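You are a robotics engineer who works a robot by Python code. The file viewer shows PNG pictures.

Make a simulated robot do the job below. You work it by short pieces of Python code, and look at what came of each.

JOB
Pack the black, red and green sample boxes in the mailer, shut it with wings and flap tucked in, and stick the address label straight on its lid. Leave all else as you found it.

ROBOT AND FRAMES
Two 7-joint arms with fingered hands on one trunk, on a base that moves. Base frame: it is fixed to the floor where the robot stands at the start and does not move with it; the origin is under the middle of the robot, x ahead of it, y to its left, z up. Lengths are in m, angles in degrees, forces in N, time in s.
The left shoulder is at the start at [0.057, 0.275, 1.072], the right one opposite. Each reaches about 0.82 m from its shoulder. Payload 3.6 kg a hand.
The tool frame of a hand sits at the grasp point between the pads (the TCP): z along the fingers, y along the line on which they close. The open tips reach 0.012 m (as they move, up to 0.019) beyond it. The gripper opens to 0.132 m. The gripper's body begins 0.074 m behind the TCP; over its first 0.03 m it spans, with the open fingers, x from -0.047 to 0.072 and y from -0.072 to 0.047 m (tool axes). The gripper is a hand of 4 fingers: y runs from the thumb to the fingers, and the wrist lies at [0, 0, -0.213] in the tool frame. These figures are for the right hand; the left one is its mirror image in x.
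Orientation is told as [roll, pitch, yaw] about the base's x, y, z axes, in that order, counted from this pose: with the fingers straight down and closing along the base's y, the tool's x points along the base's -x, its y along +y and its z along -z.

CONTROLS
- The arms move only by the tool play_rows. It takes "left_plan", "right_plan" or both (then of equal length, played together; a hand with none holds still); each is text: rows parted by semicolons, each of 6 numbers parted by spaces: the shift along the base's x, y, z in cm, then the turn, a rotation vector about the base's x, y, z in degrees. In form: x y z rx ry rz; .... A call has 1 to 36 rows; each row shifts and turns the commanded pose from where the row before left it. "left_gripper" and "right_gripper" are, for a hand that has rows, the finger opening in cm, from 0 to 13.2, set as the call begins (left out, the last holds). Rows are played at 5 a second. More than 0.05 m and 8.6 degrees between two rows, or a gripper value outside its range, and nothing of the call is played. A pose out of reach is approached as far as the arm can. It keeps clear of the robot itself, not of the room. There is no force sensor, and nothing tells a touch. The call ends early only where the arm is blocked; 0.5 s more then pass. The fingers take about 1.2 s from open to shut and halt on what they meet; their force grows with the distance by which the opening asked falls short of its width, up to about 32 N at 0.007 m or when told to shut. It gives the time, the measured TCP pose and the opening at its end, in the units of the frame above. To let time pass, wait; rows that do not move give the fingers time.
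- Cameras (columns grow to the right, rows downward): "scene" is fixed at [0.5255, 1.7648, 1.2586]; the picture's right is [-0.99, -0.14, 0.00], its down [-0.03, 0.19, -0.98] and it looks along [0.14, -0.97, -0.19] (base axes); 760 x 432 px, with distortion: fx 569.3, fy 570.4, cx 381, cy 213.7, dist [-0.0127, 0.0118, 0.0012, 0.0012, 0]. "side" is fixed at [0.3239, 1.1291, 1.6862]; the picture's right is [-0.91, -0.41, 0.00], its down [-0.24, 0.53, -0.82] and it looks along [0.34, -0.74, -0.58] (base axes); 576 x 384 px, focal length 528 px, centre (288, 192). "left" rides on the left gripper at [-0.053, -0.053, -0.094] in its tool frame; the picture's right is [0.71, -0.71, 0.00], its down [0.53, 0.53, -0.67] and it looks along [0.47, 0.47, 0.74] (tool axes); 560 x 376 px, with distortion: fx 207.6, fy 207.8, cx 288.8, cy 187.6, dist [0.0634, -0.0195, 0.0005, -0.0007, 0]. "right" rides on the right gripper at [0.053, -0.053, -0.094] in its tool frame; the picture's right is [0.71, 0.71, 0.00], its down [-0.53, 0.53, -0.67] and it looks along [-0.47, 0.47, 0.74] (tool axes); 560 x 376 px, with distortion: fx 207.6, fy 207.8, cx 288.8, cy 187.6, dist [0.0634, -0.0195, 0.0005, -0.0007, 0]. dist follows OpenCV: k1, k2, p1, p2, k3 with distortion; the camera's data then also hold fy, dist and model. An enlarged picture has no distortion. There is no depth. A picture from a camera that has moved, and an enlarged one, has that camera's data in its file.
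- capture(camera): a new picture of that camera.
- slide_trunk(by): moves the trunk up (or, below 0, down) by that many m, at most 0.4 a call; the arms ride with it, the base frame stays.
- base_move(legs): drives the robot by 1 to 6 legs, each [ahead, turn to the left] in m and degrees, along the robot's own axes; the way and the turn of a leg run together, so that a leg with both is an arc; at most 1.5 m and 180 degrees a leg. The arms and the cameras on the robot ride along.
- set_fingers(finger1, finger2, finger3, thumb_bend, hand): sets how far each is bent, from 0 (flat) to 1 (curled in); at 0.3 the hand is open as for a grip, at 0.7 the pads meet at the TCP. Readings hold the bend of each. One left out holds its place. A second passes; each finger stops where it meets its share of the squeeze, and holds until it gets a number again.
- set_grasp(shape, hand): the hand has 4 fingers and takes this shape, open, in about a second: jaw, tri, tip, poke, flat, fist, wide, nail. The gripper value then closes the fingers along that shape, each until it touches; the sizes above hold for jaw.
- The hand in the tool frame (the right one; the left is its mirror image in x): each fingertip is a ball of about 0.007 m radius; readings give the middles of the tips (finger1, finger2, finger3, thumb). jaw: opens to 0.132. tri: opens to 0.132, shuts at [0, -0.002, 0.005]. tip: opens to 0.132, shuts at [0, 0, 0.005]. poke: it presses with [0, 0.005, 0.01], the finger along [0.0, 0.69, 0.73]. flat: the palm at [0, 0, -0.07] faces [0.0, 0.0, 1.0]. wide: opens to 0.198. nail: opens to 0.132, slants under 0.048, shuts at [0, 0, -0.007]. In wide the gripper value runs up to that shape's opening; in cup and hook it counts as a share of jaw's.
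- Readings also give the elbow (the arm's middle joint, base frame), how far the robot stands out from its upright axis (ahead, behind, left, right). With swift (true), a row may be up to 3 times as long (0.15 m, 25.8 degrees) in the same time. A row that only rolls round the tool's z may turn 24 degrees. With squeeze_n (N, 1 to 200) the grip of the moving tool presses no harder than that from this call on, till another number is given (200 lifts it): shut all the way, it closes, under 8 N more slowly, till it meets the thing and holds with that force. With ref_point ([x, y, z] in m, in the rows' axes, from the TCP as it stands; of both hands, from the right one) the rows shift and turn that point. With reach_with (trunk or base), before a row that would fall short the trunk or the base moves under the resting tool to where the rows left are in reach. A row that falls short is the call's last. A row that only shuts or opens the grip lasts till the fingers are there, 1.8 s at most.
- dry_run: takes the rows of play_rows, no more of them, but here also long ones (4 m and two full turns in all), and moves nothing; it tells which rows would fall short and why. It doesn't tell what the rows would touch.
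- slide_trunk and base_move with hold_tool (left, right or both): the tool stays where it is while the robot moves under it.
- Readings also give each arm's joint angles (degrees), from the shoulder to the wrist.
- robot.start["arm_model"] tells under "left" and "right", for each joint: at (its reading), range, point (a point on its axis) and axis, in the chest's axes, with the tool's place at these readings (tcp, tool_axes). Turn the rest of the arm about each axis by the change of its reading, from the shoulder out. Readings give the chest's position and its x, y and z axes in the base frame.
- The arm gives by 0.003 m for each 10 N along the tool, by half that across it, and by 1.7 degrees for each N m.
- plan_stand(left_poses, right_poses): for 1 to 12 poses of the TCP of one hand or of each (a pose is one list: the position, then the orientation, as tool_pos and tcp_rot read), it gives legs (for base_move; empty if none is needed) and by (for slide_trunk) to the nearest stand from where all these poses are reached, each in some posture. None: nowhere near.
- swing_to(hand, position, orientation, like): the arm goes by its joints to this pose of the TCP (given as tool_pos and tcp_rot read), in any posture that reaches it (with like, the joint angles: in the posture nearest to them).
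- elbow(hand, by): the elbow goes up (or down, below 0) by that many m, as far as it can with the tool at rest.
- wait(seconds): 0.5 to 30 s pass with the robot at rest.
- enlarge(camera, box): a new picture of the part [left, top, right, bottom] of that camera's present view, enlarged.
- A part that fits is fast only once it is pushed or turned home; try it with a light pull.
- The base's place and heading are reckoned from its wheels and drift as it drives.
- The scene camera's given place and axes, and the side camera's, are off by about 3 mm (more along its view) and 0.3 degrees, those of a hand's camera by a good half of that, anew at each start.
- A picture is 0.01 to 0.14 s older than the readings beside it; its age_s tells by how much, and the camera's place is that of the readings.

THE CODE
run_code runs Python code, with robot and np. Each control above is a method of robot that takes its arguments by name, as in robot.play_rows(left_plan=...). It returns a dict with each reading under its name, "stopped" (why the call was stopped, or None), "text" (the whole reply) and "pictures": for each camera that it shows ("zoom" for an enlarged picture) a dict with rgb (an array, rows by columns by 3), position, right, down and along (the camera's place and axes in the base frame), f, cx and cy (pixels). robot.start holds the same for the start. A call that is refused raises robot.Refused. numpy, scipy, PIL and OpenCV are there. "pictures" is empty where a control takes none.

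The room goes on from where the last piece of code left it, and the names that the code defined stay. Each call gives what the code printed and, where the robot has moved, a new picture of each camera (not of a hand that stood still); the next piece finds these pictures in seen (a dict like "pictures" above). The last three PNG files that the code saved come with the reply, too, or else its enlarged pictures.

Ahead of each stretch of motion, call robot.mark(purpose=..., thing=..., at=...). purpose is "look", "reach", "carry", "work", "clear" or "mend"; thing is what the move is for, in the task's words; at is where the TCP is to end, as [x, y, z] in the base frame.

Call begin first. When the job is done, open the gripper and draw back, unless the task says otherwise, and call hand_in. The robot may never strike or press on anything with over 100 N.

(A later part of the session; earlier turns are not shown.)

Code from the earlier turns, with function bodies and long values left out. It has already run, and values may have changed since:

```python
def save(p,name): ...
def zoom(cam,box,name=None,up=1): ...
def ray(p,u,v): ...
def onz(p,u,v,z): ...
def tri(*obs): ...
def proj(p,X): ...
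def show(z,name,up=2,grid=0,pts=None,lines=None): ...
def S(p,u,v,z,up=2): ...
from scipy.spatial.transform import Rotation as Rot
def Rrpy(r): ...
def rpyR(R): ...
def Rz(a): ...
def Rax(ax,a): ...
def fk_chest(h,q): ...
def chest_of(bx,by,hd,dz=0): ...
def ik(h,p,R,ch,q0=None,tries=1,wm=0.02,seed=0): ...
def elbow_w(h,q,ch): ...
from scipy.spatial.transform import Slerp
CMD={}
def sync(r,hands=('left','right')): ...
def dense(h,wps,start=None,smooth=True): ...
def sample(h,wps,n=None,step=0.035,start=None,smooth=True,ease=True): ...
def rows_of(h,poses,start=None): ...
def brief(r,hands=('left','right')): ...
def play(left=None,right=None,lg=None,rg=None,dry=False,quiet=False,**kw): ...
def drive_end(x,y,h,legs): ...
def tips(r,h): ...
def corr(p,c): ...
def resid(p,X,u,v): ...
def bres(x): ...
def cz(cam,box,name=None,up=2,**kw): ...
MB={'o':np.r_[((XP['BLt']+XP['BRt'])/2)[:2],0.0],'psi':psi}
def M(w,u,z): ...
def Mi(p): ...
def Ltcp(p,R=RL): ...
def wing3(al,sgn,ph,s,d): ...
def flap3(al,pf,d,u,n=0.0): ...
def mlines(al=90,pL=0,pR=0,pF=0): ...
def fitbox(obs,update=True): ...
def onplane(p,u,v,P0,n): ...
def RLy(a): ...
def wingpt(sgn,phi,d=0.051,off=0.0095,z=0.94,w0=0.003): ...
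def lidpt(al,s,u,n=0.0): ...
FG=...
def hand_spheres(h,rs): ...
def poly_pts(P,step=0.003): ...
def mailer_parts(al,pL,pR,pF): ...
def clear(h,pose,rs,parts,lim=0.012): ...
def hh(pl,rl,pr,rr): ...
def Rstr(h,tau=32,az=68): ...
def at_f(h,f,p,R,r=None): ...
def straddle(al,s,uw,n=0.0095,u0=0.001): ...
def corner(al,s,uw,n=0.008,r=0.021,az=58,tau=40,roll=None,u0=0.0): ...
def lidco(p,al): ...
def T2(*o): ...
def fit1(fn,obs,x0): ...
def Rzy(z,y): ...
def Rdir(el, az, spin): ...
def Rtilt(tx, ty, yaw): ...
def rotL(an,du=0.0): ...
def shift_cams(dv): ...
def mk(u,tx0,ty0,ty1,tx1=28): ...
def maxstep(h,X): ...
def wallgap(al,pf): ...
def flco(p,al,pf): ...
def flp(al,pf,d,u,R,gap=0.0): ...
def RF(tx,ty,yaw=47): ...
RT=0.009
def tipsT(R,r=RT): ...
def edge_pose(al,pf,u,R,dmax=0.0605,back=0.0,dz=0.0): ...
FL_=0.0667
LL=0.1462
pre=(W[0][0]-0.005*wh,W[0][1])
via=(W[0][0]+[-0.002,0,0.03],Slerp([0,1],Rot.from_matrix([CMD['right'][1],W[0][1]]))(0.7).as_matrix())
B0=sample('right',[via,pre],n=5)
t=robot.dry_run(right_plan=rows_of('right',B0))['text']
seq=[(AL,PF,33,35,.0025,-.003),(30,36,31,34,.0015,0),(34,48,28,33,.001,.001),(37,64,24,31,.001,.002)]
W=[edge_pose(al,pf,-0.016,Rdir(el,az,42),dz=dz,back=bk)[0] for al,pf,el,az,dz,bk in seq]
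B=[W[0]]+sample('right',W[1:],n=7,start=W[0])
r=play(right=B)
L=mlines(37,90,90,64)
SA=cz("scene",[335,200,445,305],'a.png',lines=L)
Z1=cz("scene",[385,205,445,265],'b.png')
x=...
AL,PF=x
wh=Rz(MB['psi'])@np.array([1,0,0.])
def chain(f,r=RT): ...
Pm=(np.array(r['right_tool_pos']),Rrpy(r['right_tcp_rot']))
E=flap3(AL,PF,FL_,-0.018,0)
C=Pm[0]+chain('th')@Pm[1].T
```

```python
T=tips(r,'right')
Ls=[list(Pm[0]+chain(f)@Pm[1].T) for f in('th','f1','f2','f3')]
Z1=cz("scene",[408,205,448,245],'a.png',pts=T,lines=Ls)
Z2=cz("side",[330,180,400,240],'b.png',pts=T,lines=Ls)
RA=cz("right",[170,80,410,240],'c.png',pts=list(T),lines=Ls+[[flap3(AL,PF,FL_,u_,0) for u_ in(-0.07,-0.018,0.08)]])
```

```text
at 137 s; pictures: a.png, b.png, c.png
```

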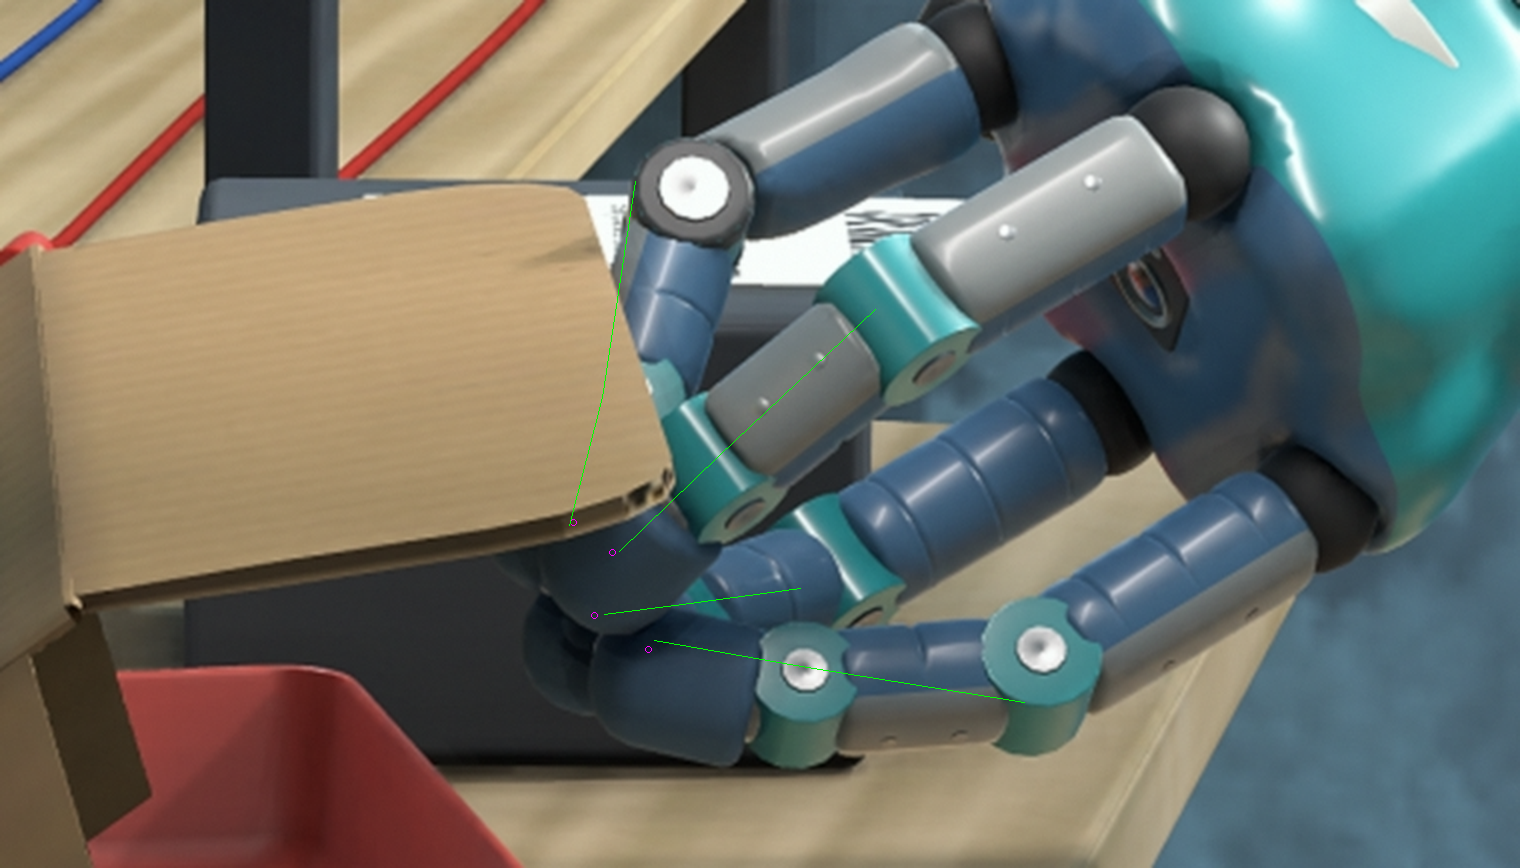

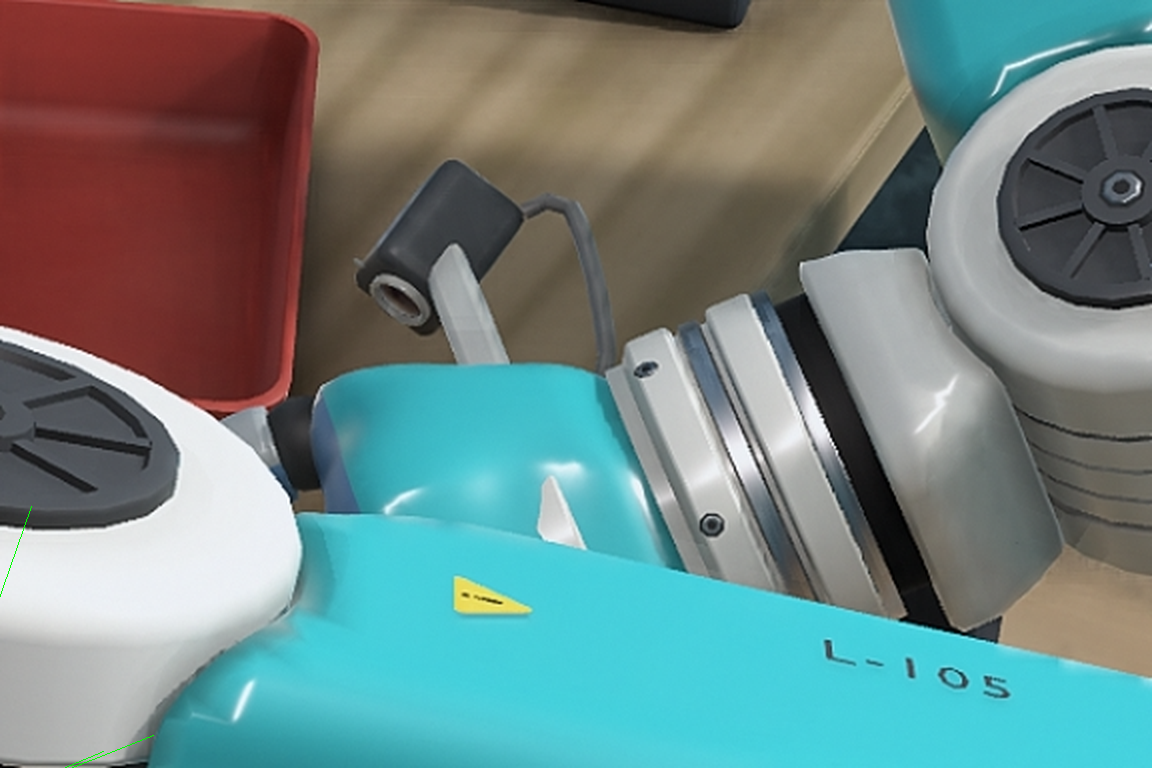

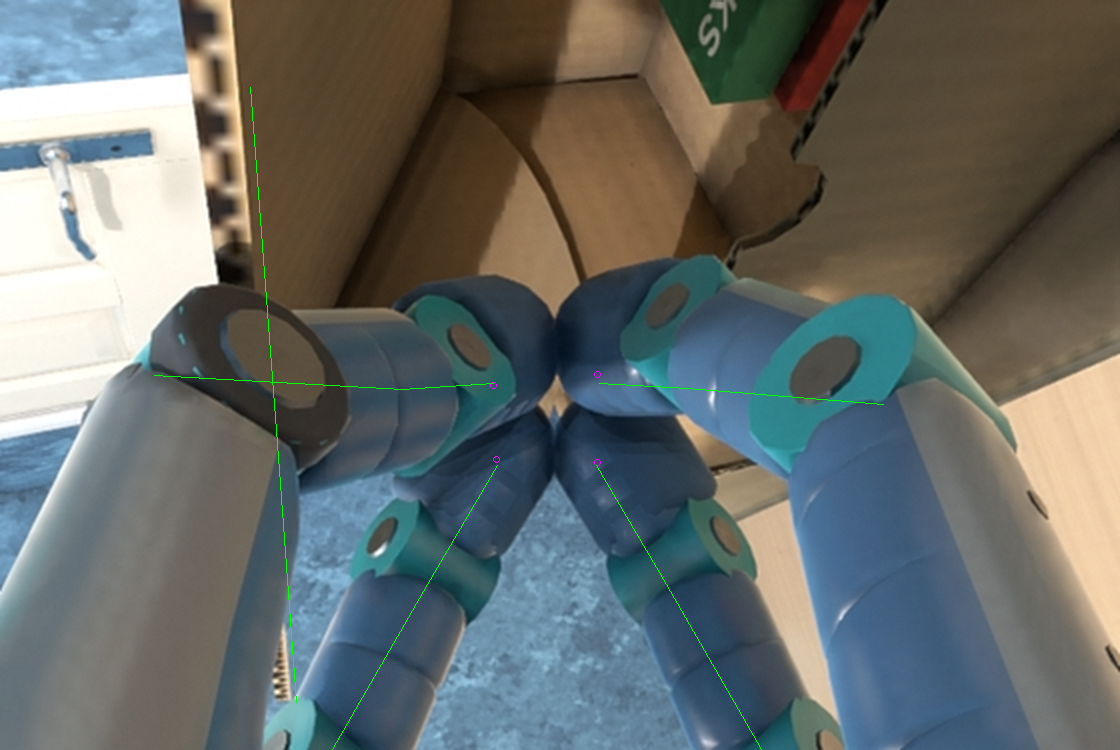

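```python
ZC=0.0025
def th_pose(al,pf,u,R,h=0.006,gap=0.0,nrm=12):
    # flap's edge lies on the thumb's back, h above the middle of its tip
    E=flap3(al,pf,FL_,u,0); a=np.radians(nrm); n=wh*np.cos(a)+np.array([0,0,-np.sin(a)]); t=wh*np.sin(a)+np.array([0,0,np.cos(a)])
    c=E-n*(0.0095+gap)-t*h
    return (c-R@np.array([0,-0.011,0.005])+[0,0,ZC],R)
R5=Rdir(64,30,42)
pre=th_pose(35,27,-0.016,R5,gap=0.007)
p,R=CMD['right']; sl=Slerp([0,1],Rot.from_matrix([R,R5]))
B0=sample('right',[(p-0.009*wh+[0,0,0.001],sl(0.1).as_matrix()),(pre[0]+[-0.005,0,-0.010],sl(0.55).as_matrix()),pre],n=7)
for b in B0: print(np.round(b[0],4),clear('right',b,RT,mailer_parts(AL,90,90,PF),0.01))
seq=[(35,27),(37,40),(39,55),(40.5,72),(41,88),(41,102)]
W=[th_pose(al,pf,-0.016,R5) for al,pf in seq]
for (al,pf),P in zip(seq,W): print(al,pf,np.round(P[0],4),clear('right',P,RT,mailer_parts(al,90,90,pf),0.012))
B=B0+sample('right',W,n=12,start=pre)
print(maxstep('right',B))
t=robot.dry_run(right_plan=rows_of('right',B))['text']; print(t.split('\n')[0][:300])
if t.startswith('every row'):
    robot.mark(purpose="mend",thing="mailer flap",at=[float(x) for x in np.round(B0[-1][0],3)])
    r=play(right=B0)
    L=mlines(AL,90,90,PF)
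    SA=cz("scene",[385,195,445,255],'a.png',lines=L,pts=tips(r,'right'))
    RA=cz("right",[170,80,410,240],'c.png',lines=L)
```

```text
[0.6176 0.3093 0.9392] {'thlink-flap': 0.3}
[0.608  0.3096 0.944 ] {'thlink-flap': 6.7}
[0.5989 0.3105 0.9531] {}
[0.596  0.3108 0.9602] {}
[0.5965 0.3108 0.9647] {}
[0.5984 0.3108 0.9677] {}
[0.601  0.3108 0.9691] {'thlink-flap': 8.7}
35 27 [0.6078 0.3118 0.9677] {'f3link-flap': 8.5, 'f3tip-flap': 8.2, 'thlink-flap': 1.5, 'thtip-flap': 2.9}
37 40 [0.6102 0.3121 0.959 ] {'f3link-flap': 8.5, 'f3tip-flap': 8.2, 'thlink-flap': 1.5, 'thtip-flap': 2.9}
39 55 [0.6158 0.3129 0.9481] {'f3link-flap': 8.5, 'f3tip-flap': 8.2, 'thlink-flap': 1.5, 'thtip-flap': 2.9}
40.5 72 [0.6254 0.3142 0.9346] {'f3link-flap': 8.5, 'f3tip-flap': 8.2, 'thlink-flap': 1.5, 'thtip-flap': 2.9}
41 88 [0.6375 0.3159 0.9217] {'f3link-flap': 8.6, 'f3tip-flap': 8.2, 'thlink-flap': 1.5, 'thtip-flap': 2.8}
41 102 [0.6505 0.3177 0.9121] {'f3link-flap': 8.5, 'f3tip-flap': 8.2, 'thlink-flap': 1.5, 'thtip-flap': 2.9}
(np.float64(0.01290927604086323), np.float64(7.115834304182719))
every row is in reach
stopped: None t 139.2 base [0.2204, 0.1316, -0.1] chest [0.2353, 0.132, 1.0475]
  right [0.6, 0.3117, 0.9693] [-19.8, -17.0, 81.2] gap 0.0037 q [111.3, 6.0, -66.9, 85.1, -102.9, 85.8, 115.1] elb [0.5561, -0.0238, 1.1393] err mm [-1.   0.9  0.2]
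at 139 s; pictures: scene, right, side, a.png, c.png
```

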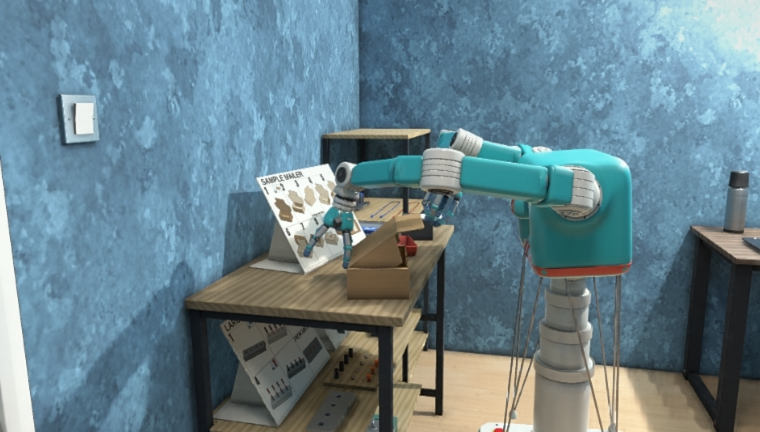

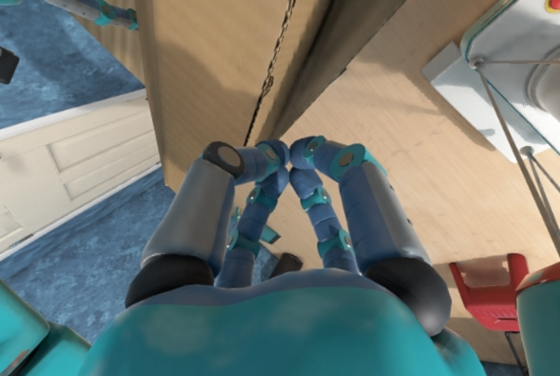

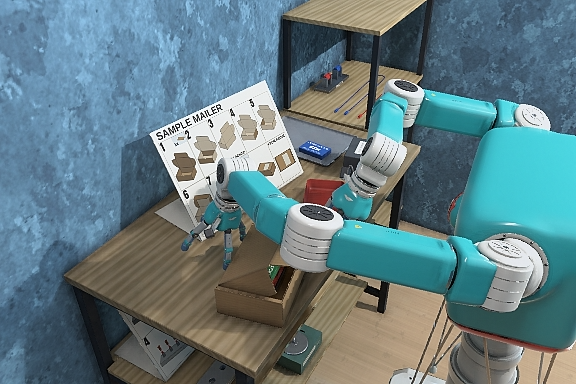

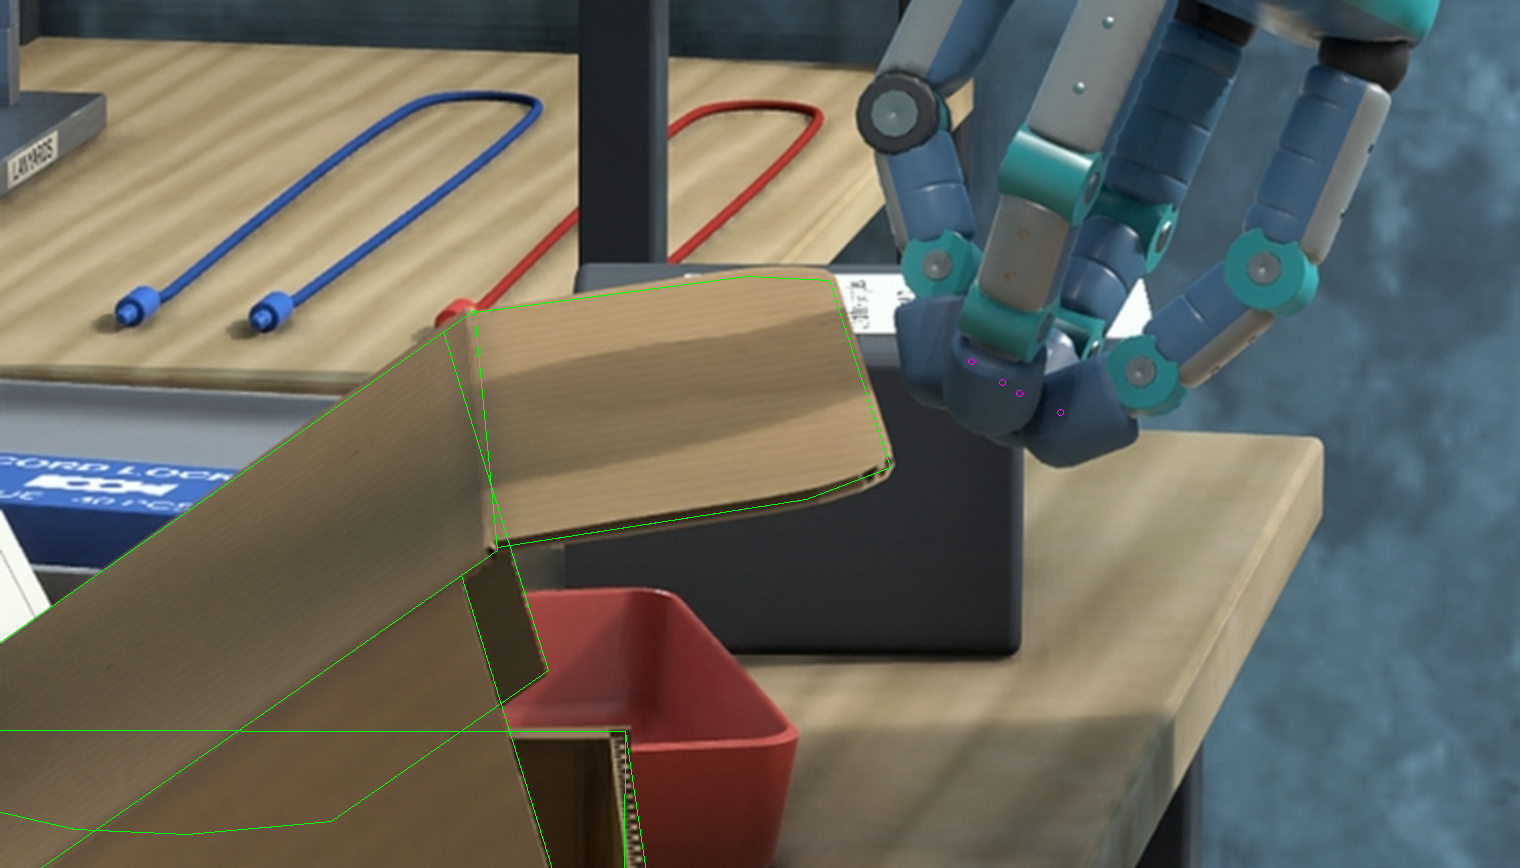

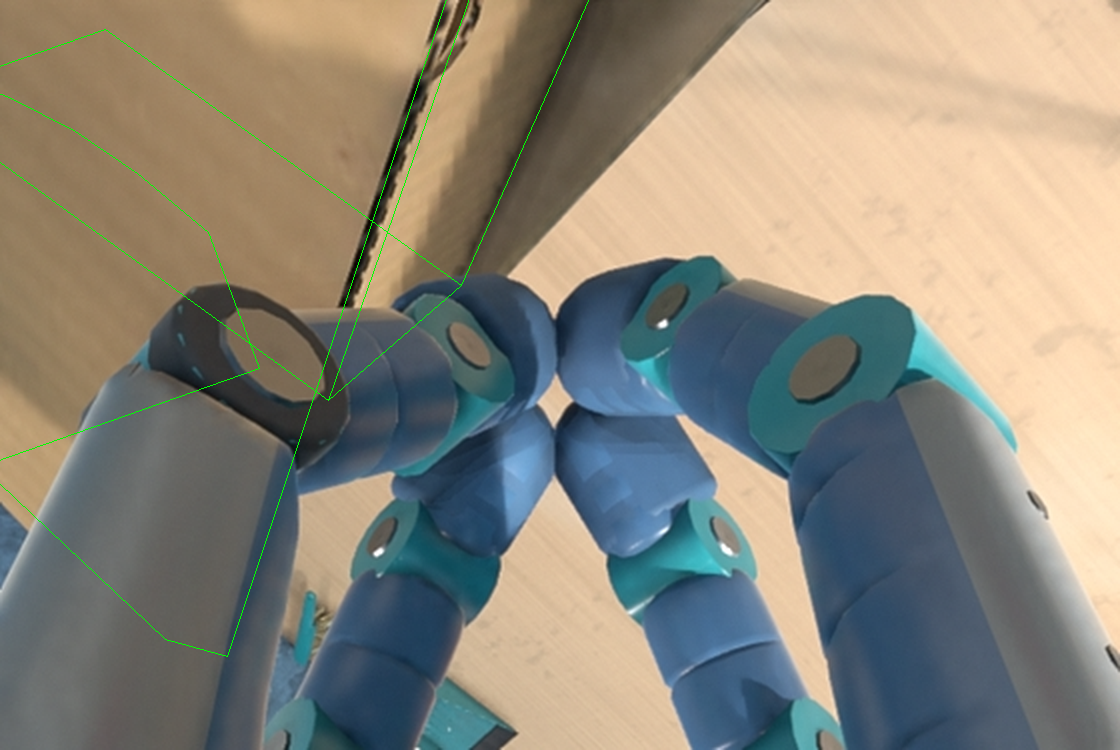

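```python
R5=Rdir(70,30,42)
seq=[(35.6,27,.002),(37,40,-.002),(39,55,-.003),(40.5,75,-.004)]
W=[th_pose(al,pf,-0.016,R5,gap=g) for al,pf,g in seq]
B=[(0.5*(CMD['right'][0]+W[0][0]),Rdir(68,30,42))]; B+=sample('right',W,n=8,start=B[0])
t=robot.dry_run(right_plan=rows_of('right',B))['text']; print(t.split('\n')[0][:300])
if t.startswith('every row'):
    robot.mark(purpose="work",thing="mailer flap",at=[float(x) for x in np.round(B[-1][0],3)])
    r=play(right=B)
    L=mlines(40.5,90,90,75)
    SA=cz("scene",[335,200,445,305],'a.png',lines=L)
    Z1=cz("scene",[385,205,445,265],'b.png')
    RA=cz("right",[170,80,410,240],'c.png')
    print(r['left_fingertips'],r['right_fingertips'])
```

```text
every row is in reach
stopped: None t 141.5 base [0.2204, 0.1316, -0.1] chest [0.235, 0.1318, 1.0475]
  right [0.6258, 0.3146, 0.9288] [-18.7, -15.8, 81.0] gap 0.0038 q [107.8, 4.1, -70.3, 80.2, -104.7, 82.4, 111.3] elb [0.5605, -0.0196, 1.1178] err mm [-5.5 -0.5 -3. ]
[[-0.0721, 0.0005, 0.0063], [-0.0002, 0.0718, 0.0055], [0.0727, 0.0, 0.0047], [-0.0006, -0.0731, 0.0048]] [[0.0093, -0.0006, 0.0061], [-0.0003, 0.0096, 0.0064], [-0.0089, -0.0003, 0.0058], [-0.0003, -0.0073, 0.0052]]
at 141 s; pictures: scene, right, side, a.png, b.png, c.png
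```

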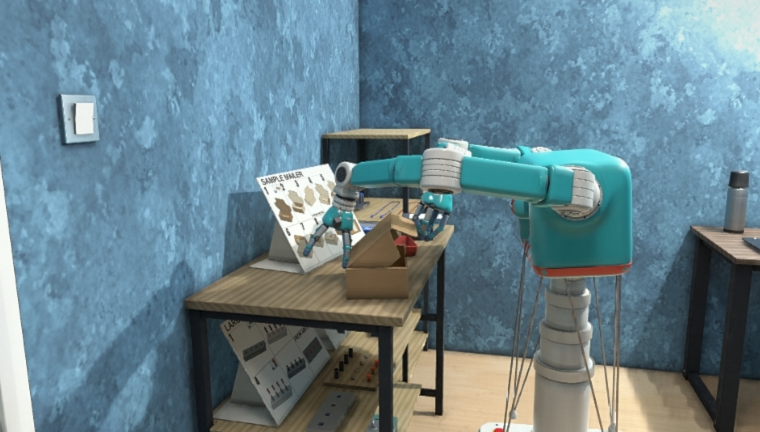

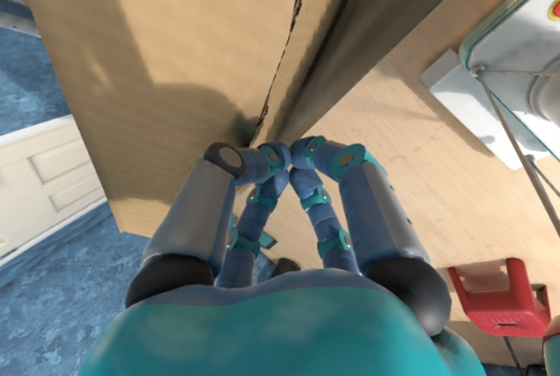

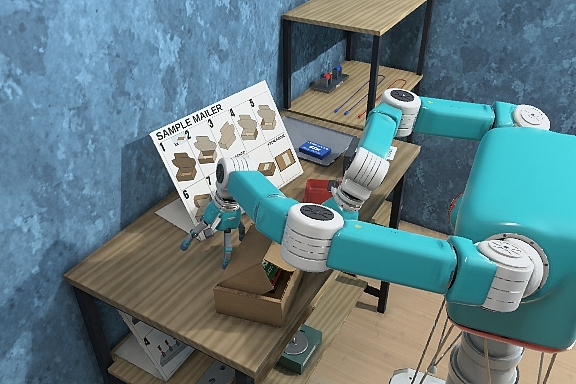

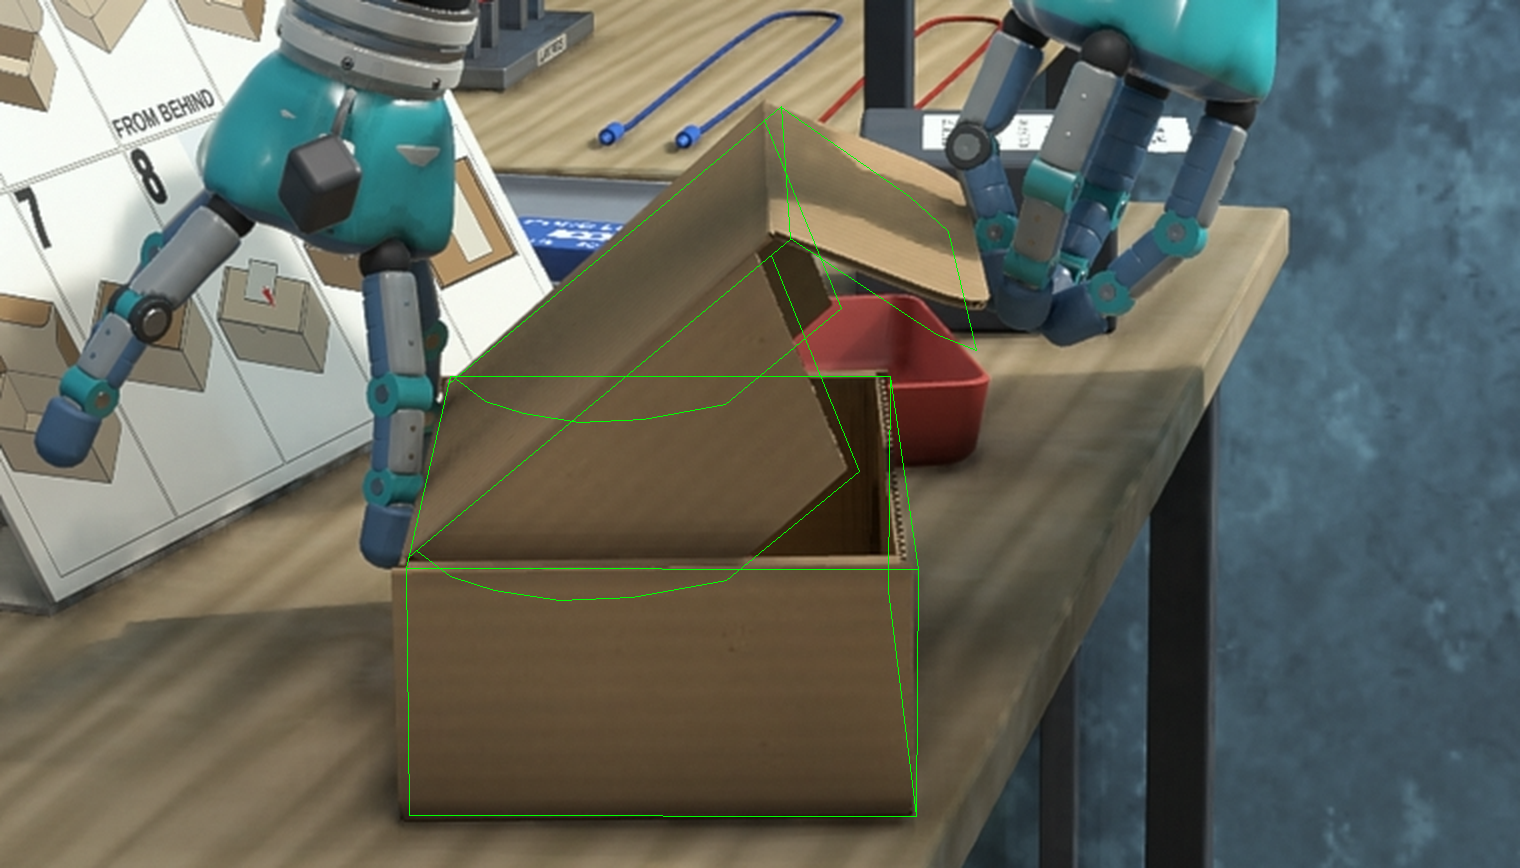

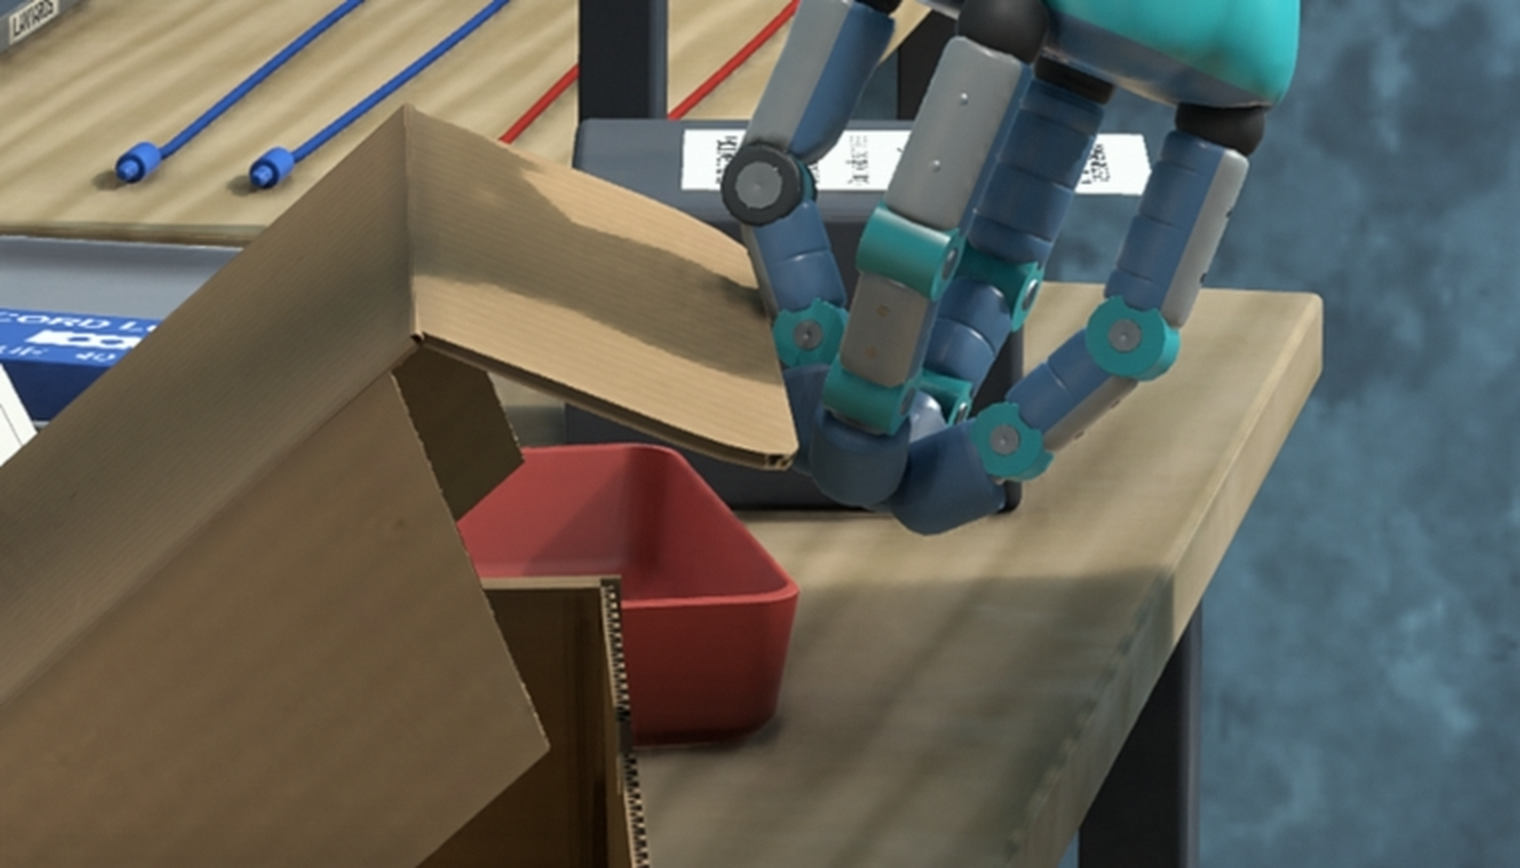

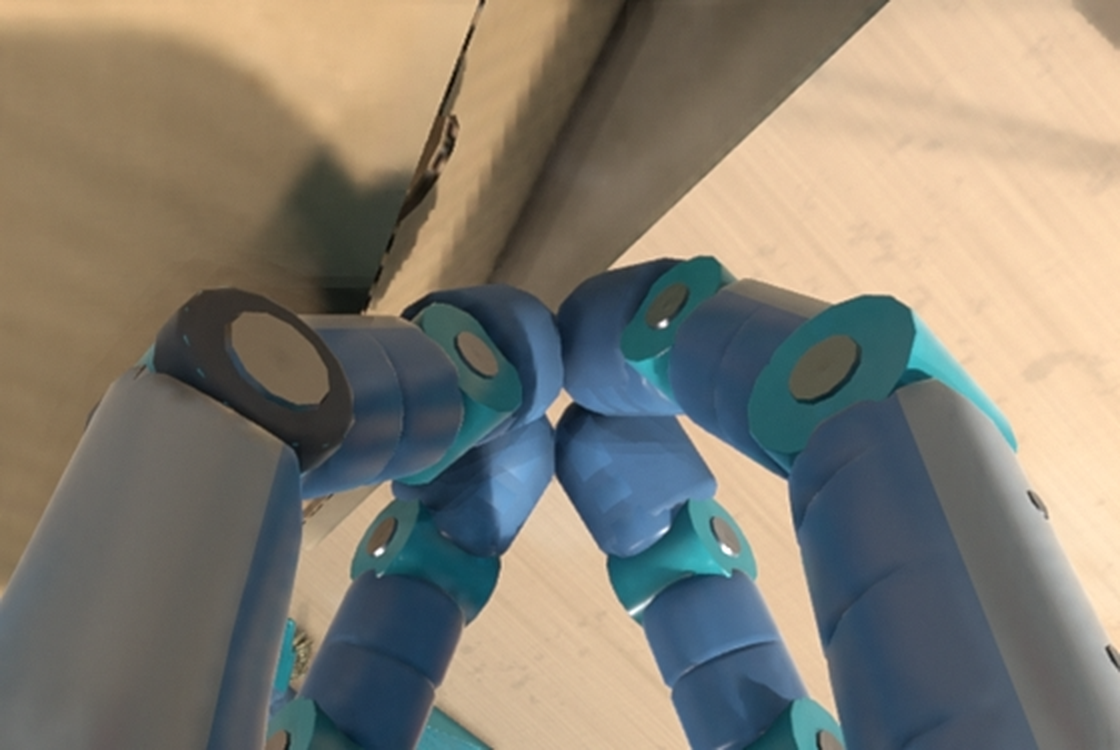

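```python
oF=MB['o'].copy(); pF=MB['psi']
fitbox([('FLt',SA,916,565),('FLb',SA,915,814),('BLt',SA,392,569),('BLb',SA,401,817),('BRt',SA,440,377),('FRt',SA,887,372)])
x=fit1(None,[(lambda x:lidpt(x[0],LL,.102,0),Z1,418,339),(lambda x:lidpt(x[0],LL,-.102,.0012),Z1,408,104),(lambda x:flap3(x[0],x[1],FL_,.084,0.0012),Z1,797,447)],[42,64])
AL,PF=x
E0=flap3(AL,PF,FL_,-0.02,0); p,R=CMD['right']
seq=[(AL-0.3,76,0),(AL-0.6,88,-.001),(AL-1,103,-.002)]
W=[(p+flap3(al,pf,FL_,-0.02,0)-E0+bk*wh,R) for al,pf,bk in seq]
for (al,pf,bk),P in zip(seq,W): print(al,pf,np.round(P[0],4),clear('right',(P[0]+[-0.003,0,-0.005],P[1]),RT,mailer_parts(al,90,90,pf),0.012))
B=sample('right',W,n=7)
t=robot.dry_run(right_plan=rows_of('right',B))['text']; print(t.split('\n')[0][:300])
if t.startswith('every row'):
    robot.mark(purpose="work",thing="mailer flap",at=[float(x) for x in np.round(B[-1][0],3)])
    r=play(right=B)
    L=mlines(AL-1,90,90,103)
    SA=cz("scene",[335,200,445,305],'a.png',lines=L)
    Z1=cz("scene",[375,210,435,270],'b.png')
    RA=cz("right",[170,80,410,240],'c.png')
```

```text
pose [0.8138 0.3518 7.9786] res [0.8 0.8 1.7 0.9 1.  1.8]
[41.6336 63.8269] [2.5 0.9 0.2]
41.33357849967039 76 [0.6376 0.3159 0.9185] {'f3link-flap': 4.9, 'thlink-flap': -8.0}
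41.033578499670384 88 [0.6454 0.317  0.9071] {'f3link-flap': 5.9, 'thlink-flap': -8.4}
40.633578499670385 103 [0.6581 0.3188 0.896 ] {'f3link-flap': 6.8, 'thlink-flap': -8.8, 'f1link-front': 11.5, 'f1tip-front': 8.5, 'f3link-front': 10.3, 'f3tip-front': 7.0, 'thlink-front': 7.9, 'thtip-front': 4.6}
every row is in reach
stopped: None t 143.4 base [0.2204, 0.1316, -0.1] chest [0.2354, 0.132, 1.0475]
  right [0.652, 0.3176, 0.8944] [-18.8, -15.8, 80.9] gap 0.0039 q [104.4, 2.3, -73.4, 74.7, -107.0, 78.2, 107.3] elb [0.5622, -0.016, 1.0924] err mm [-6.1 -1.2 -1.6]
at 143 s; pictures: scene, right, side, a.png, b.png, c.png
```

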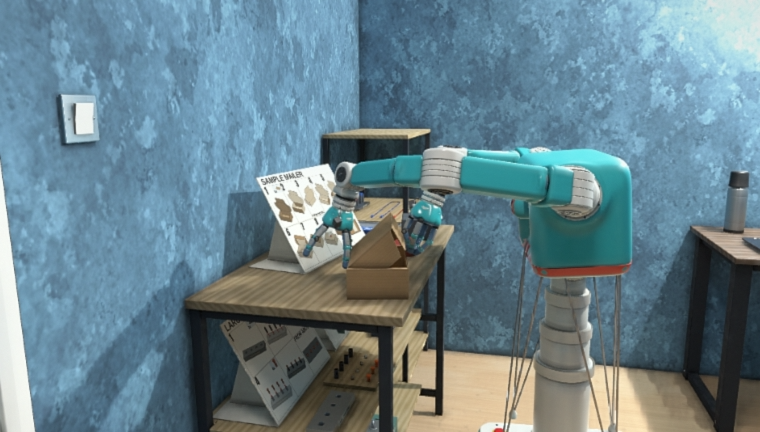

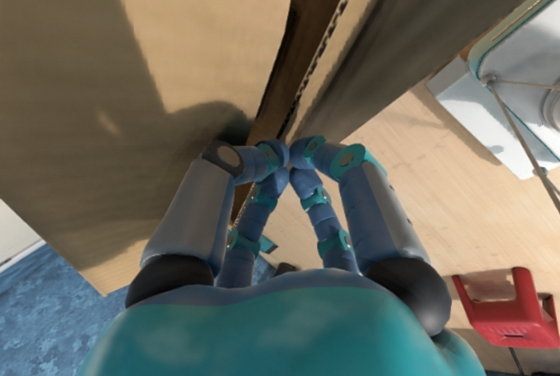

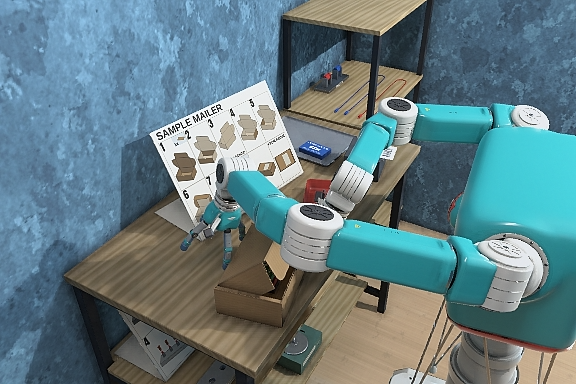

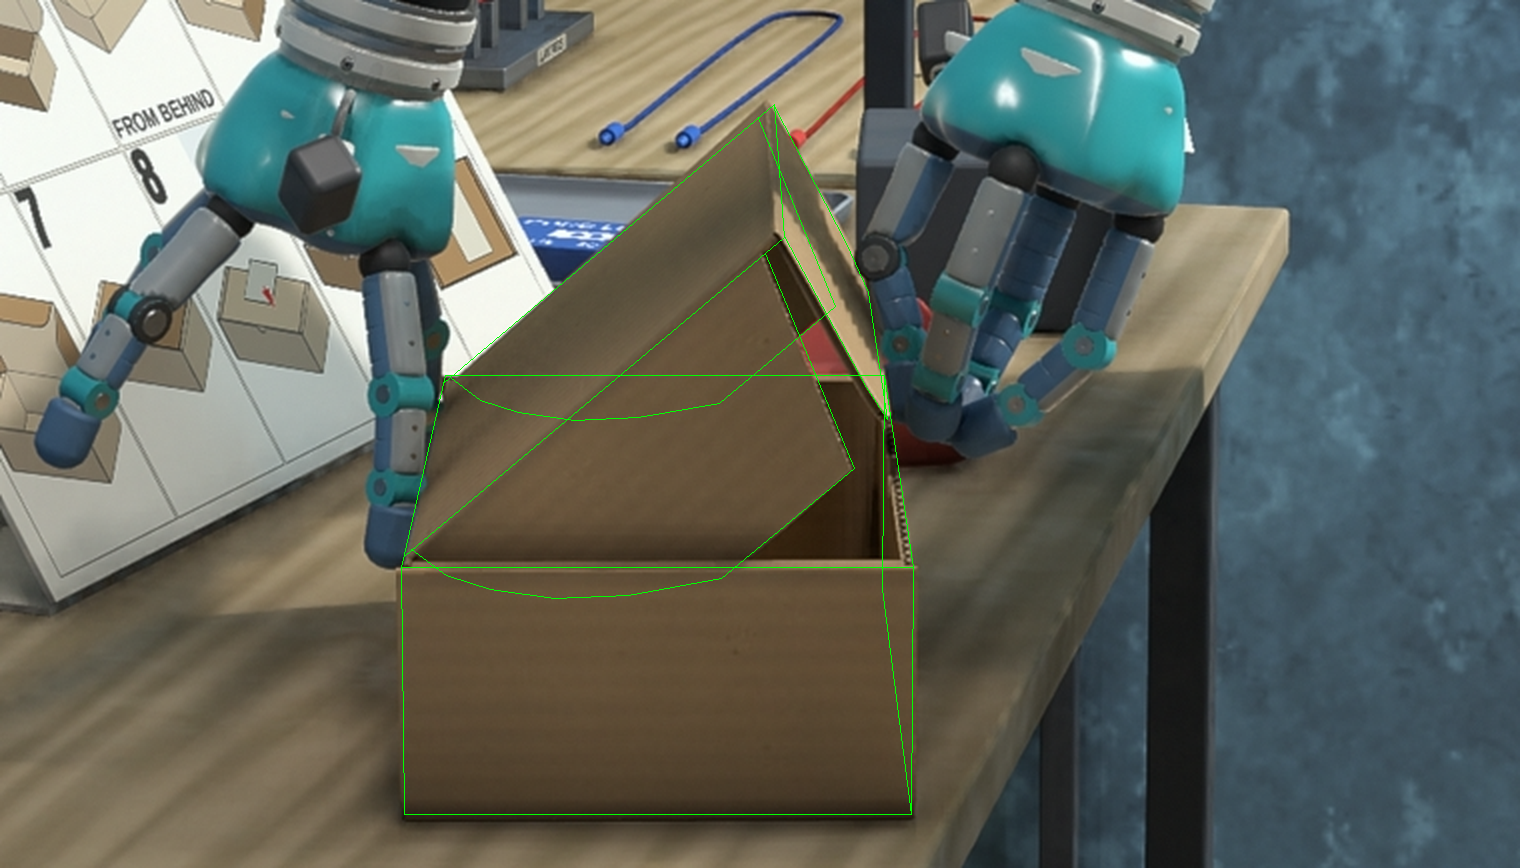

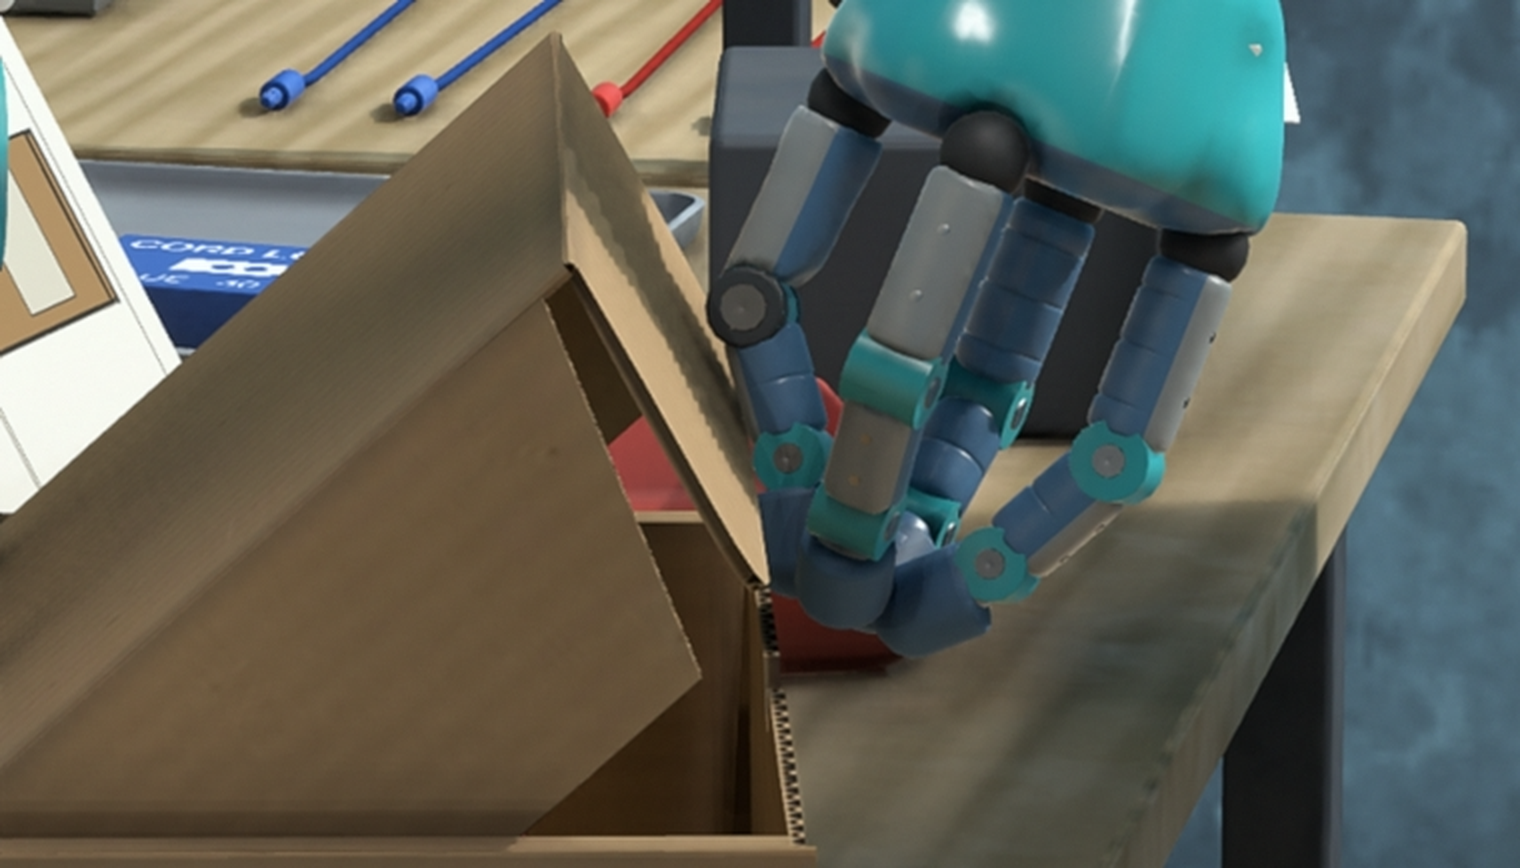

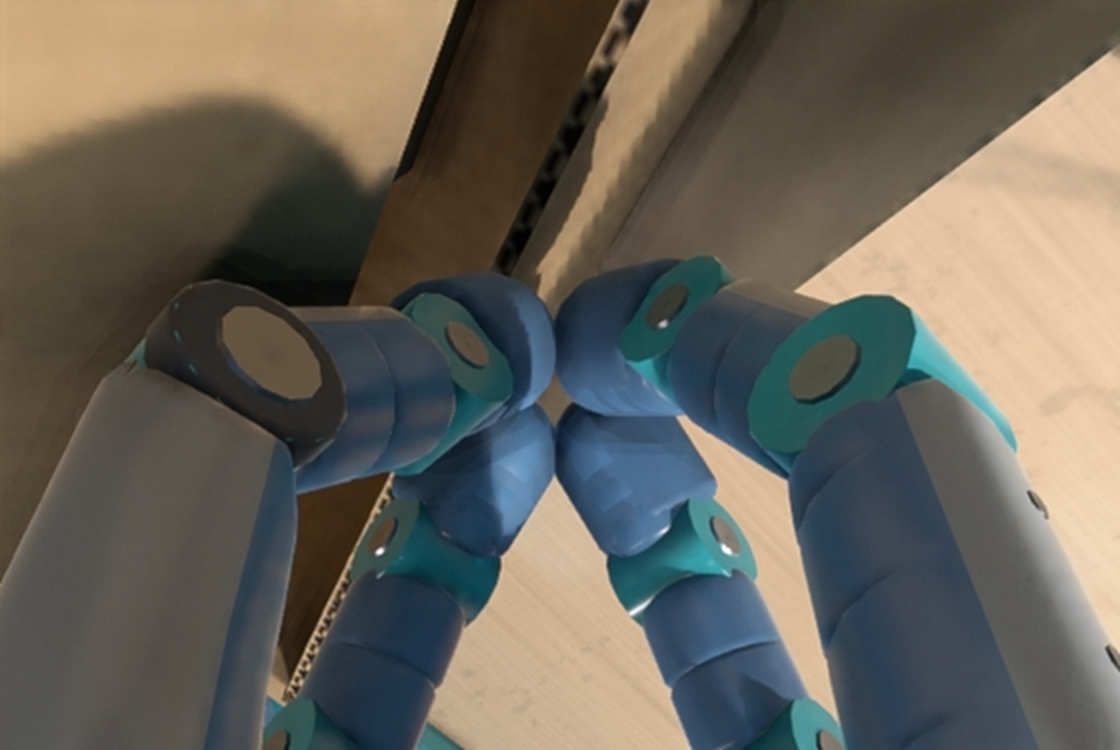

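```python
p,R=CMD['right']; R6=Rdir(44,27,45); sl=Slerp([0,1],Rot.from_matrix([R,R6]))
MB['o']=MB['o']-0.003*wh
E1=flap3(41,101,FL_,-0.02,0)
def dE(al,pf): return flap3(al,pf,FL_,-0.02,0)-E1
tgt=flp(39,55,0.036,-0.016,R6,gap=0.010); tgt=(tgt[0]+[0,0,ZC],R6)
Wp=[(p+dE(40,85)-0.004*wh,sl(0.05).as_matrix()),(p+dE(39,65)-0.012*wh,sl(0.15).as_matrix()),(p+dE(39,52)-0.014*wh+[0,0,0.018],sl(0.45).as_matrix()),(tgt[0]-0.022*wh+[0,0,-0.002],sl(0.85).as_matrix()),tgt]
B=sample('right',Wp,n=11)
for b in B: print(np.round(b[0],4),clear('right',b,0.007,mailer_parts(39,90,90,55),0.01))
print(maxstep('right',B))
t=robot.dry_run(right_plan=rows_of('right',B))['text']; print(t.split('\n')[0][:300])
```

```text
[0.6486 0.3175 0.8998] {'f1link-flap': 8.7, 'f3link-flap': -6.4, 'thlink-flap': -7.0}
[0.6364 0.3158 0.9061] {'f3link-flap': -6.7, 'thlink-flap': -6.9}
[0.6209 0.3136 0.9156] {'f3link-flap': 4.4, 'thlink-flap': -7.5}
[0.614  0.3127 0.9279] {'thlink-flap': -4.4}
[0.6106 0.3124 0.9427] {'thlink-flap': 4.6, 'thtip-flap': 10.0}
[0.6099 0.3119 0.9558] {'thtip-flap': 9.5}
[0.6151 0.3108 0.9678] {}
[0.6244 0.3098 0.9774] {}
[0.6343 0.3093 0.9823] {}
[0.6458 0.3105 0.984 ] {}
[0.6568 0.3124 0.9845] {}
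(np.float64(0.01830333340472842), np.float64(3.529126477217879))
every row is in reach
at 143 s; pictures: scene, side
```

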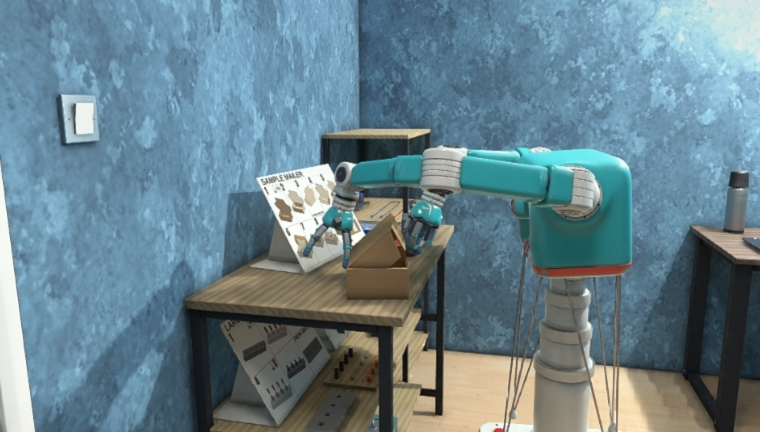

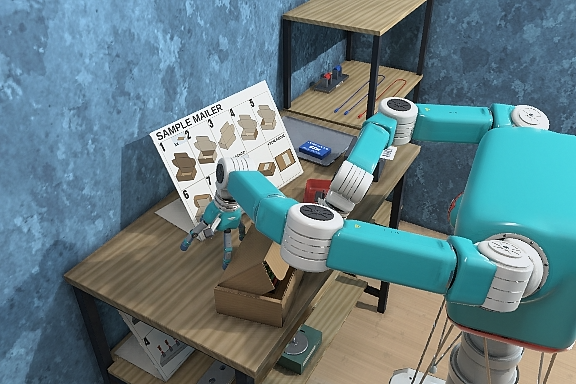

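```python
Wp=[(p+dE(40,85)-0.005*wh,sl(0.05).as_matrix()),(p+dE(39,65)-0.015*wh,sl(0.15).as_matrix()),(p+dE(39,52)-0.019*wh+[0,0,0.018],sl(0.45).as_matrix()),(tgt[0]-0.028*wh+[0,0,0.0],sl(0.85).as_matrix()),tgt]
B=sample('right',Wp,n=10)
robot.mark(purpose="reach",thing="mailer flap",at=[float(x) for x in np.round(B[-1][0],3)])
r=play(right=B,rg=0)
L=mlines(39,90,90,55)
SA=cz("scene",[335,200,445,305],'a.png',lines=L)
Z1=cz("scene",[375,195,435,255],'b.png',pts=tips(r,'right'))
RA=cz("right",[170,80,410,240],'c.png')
```

```text
stopped: None t 145.8 base [0.2204, 0.1316, -0.1] chest [0.2354, 0.1321, 1.0475]
  right [0.6533, 0.3101, 0.9825] [-40.3, -32.7, 84.3] gap 0.0001 q [110.2, 10.4, -74.1, 95.7, -128.0, 80.0, 132.4] elb [0.5663, -0.0487, 1.1362] err mm [-3.5 -2.3 -2. ]
at 146 s; pictures: scene, right, side, a.png, b.png, c.png
```

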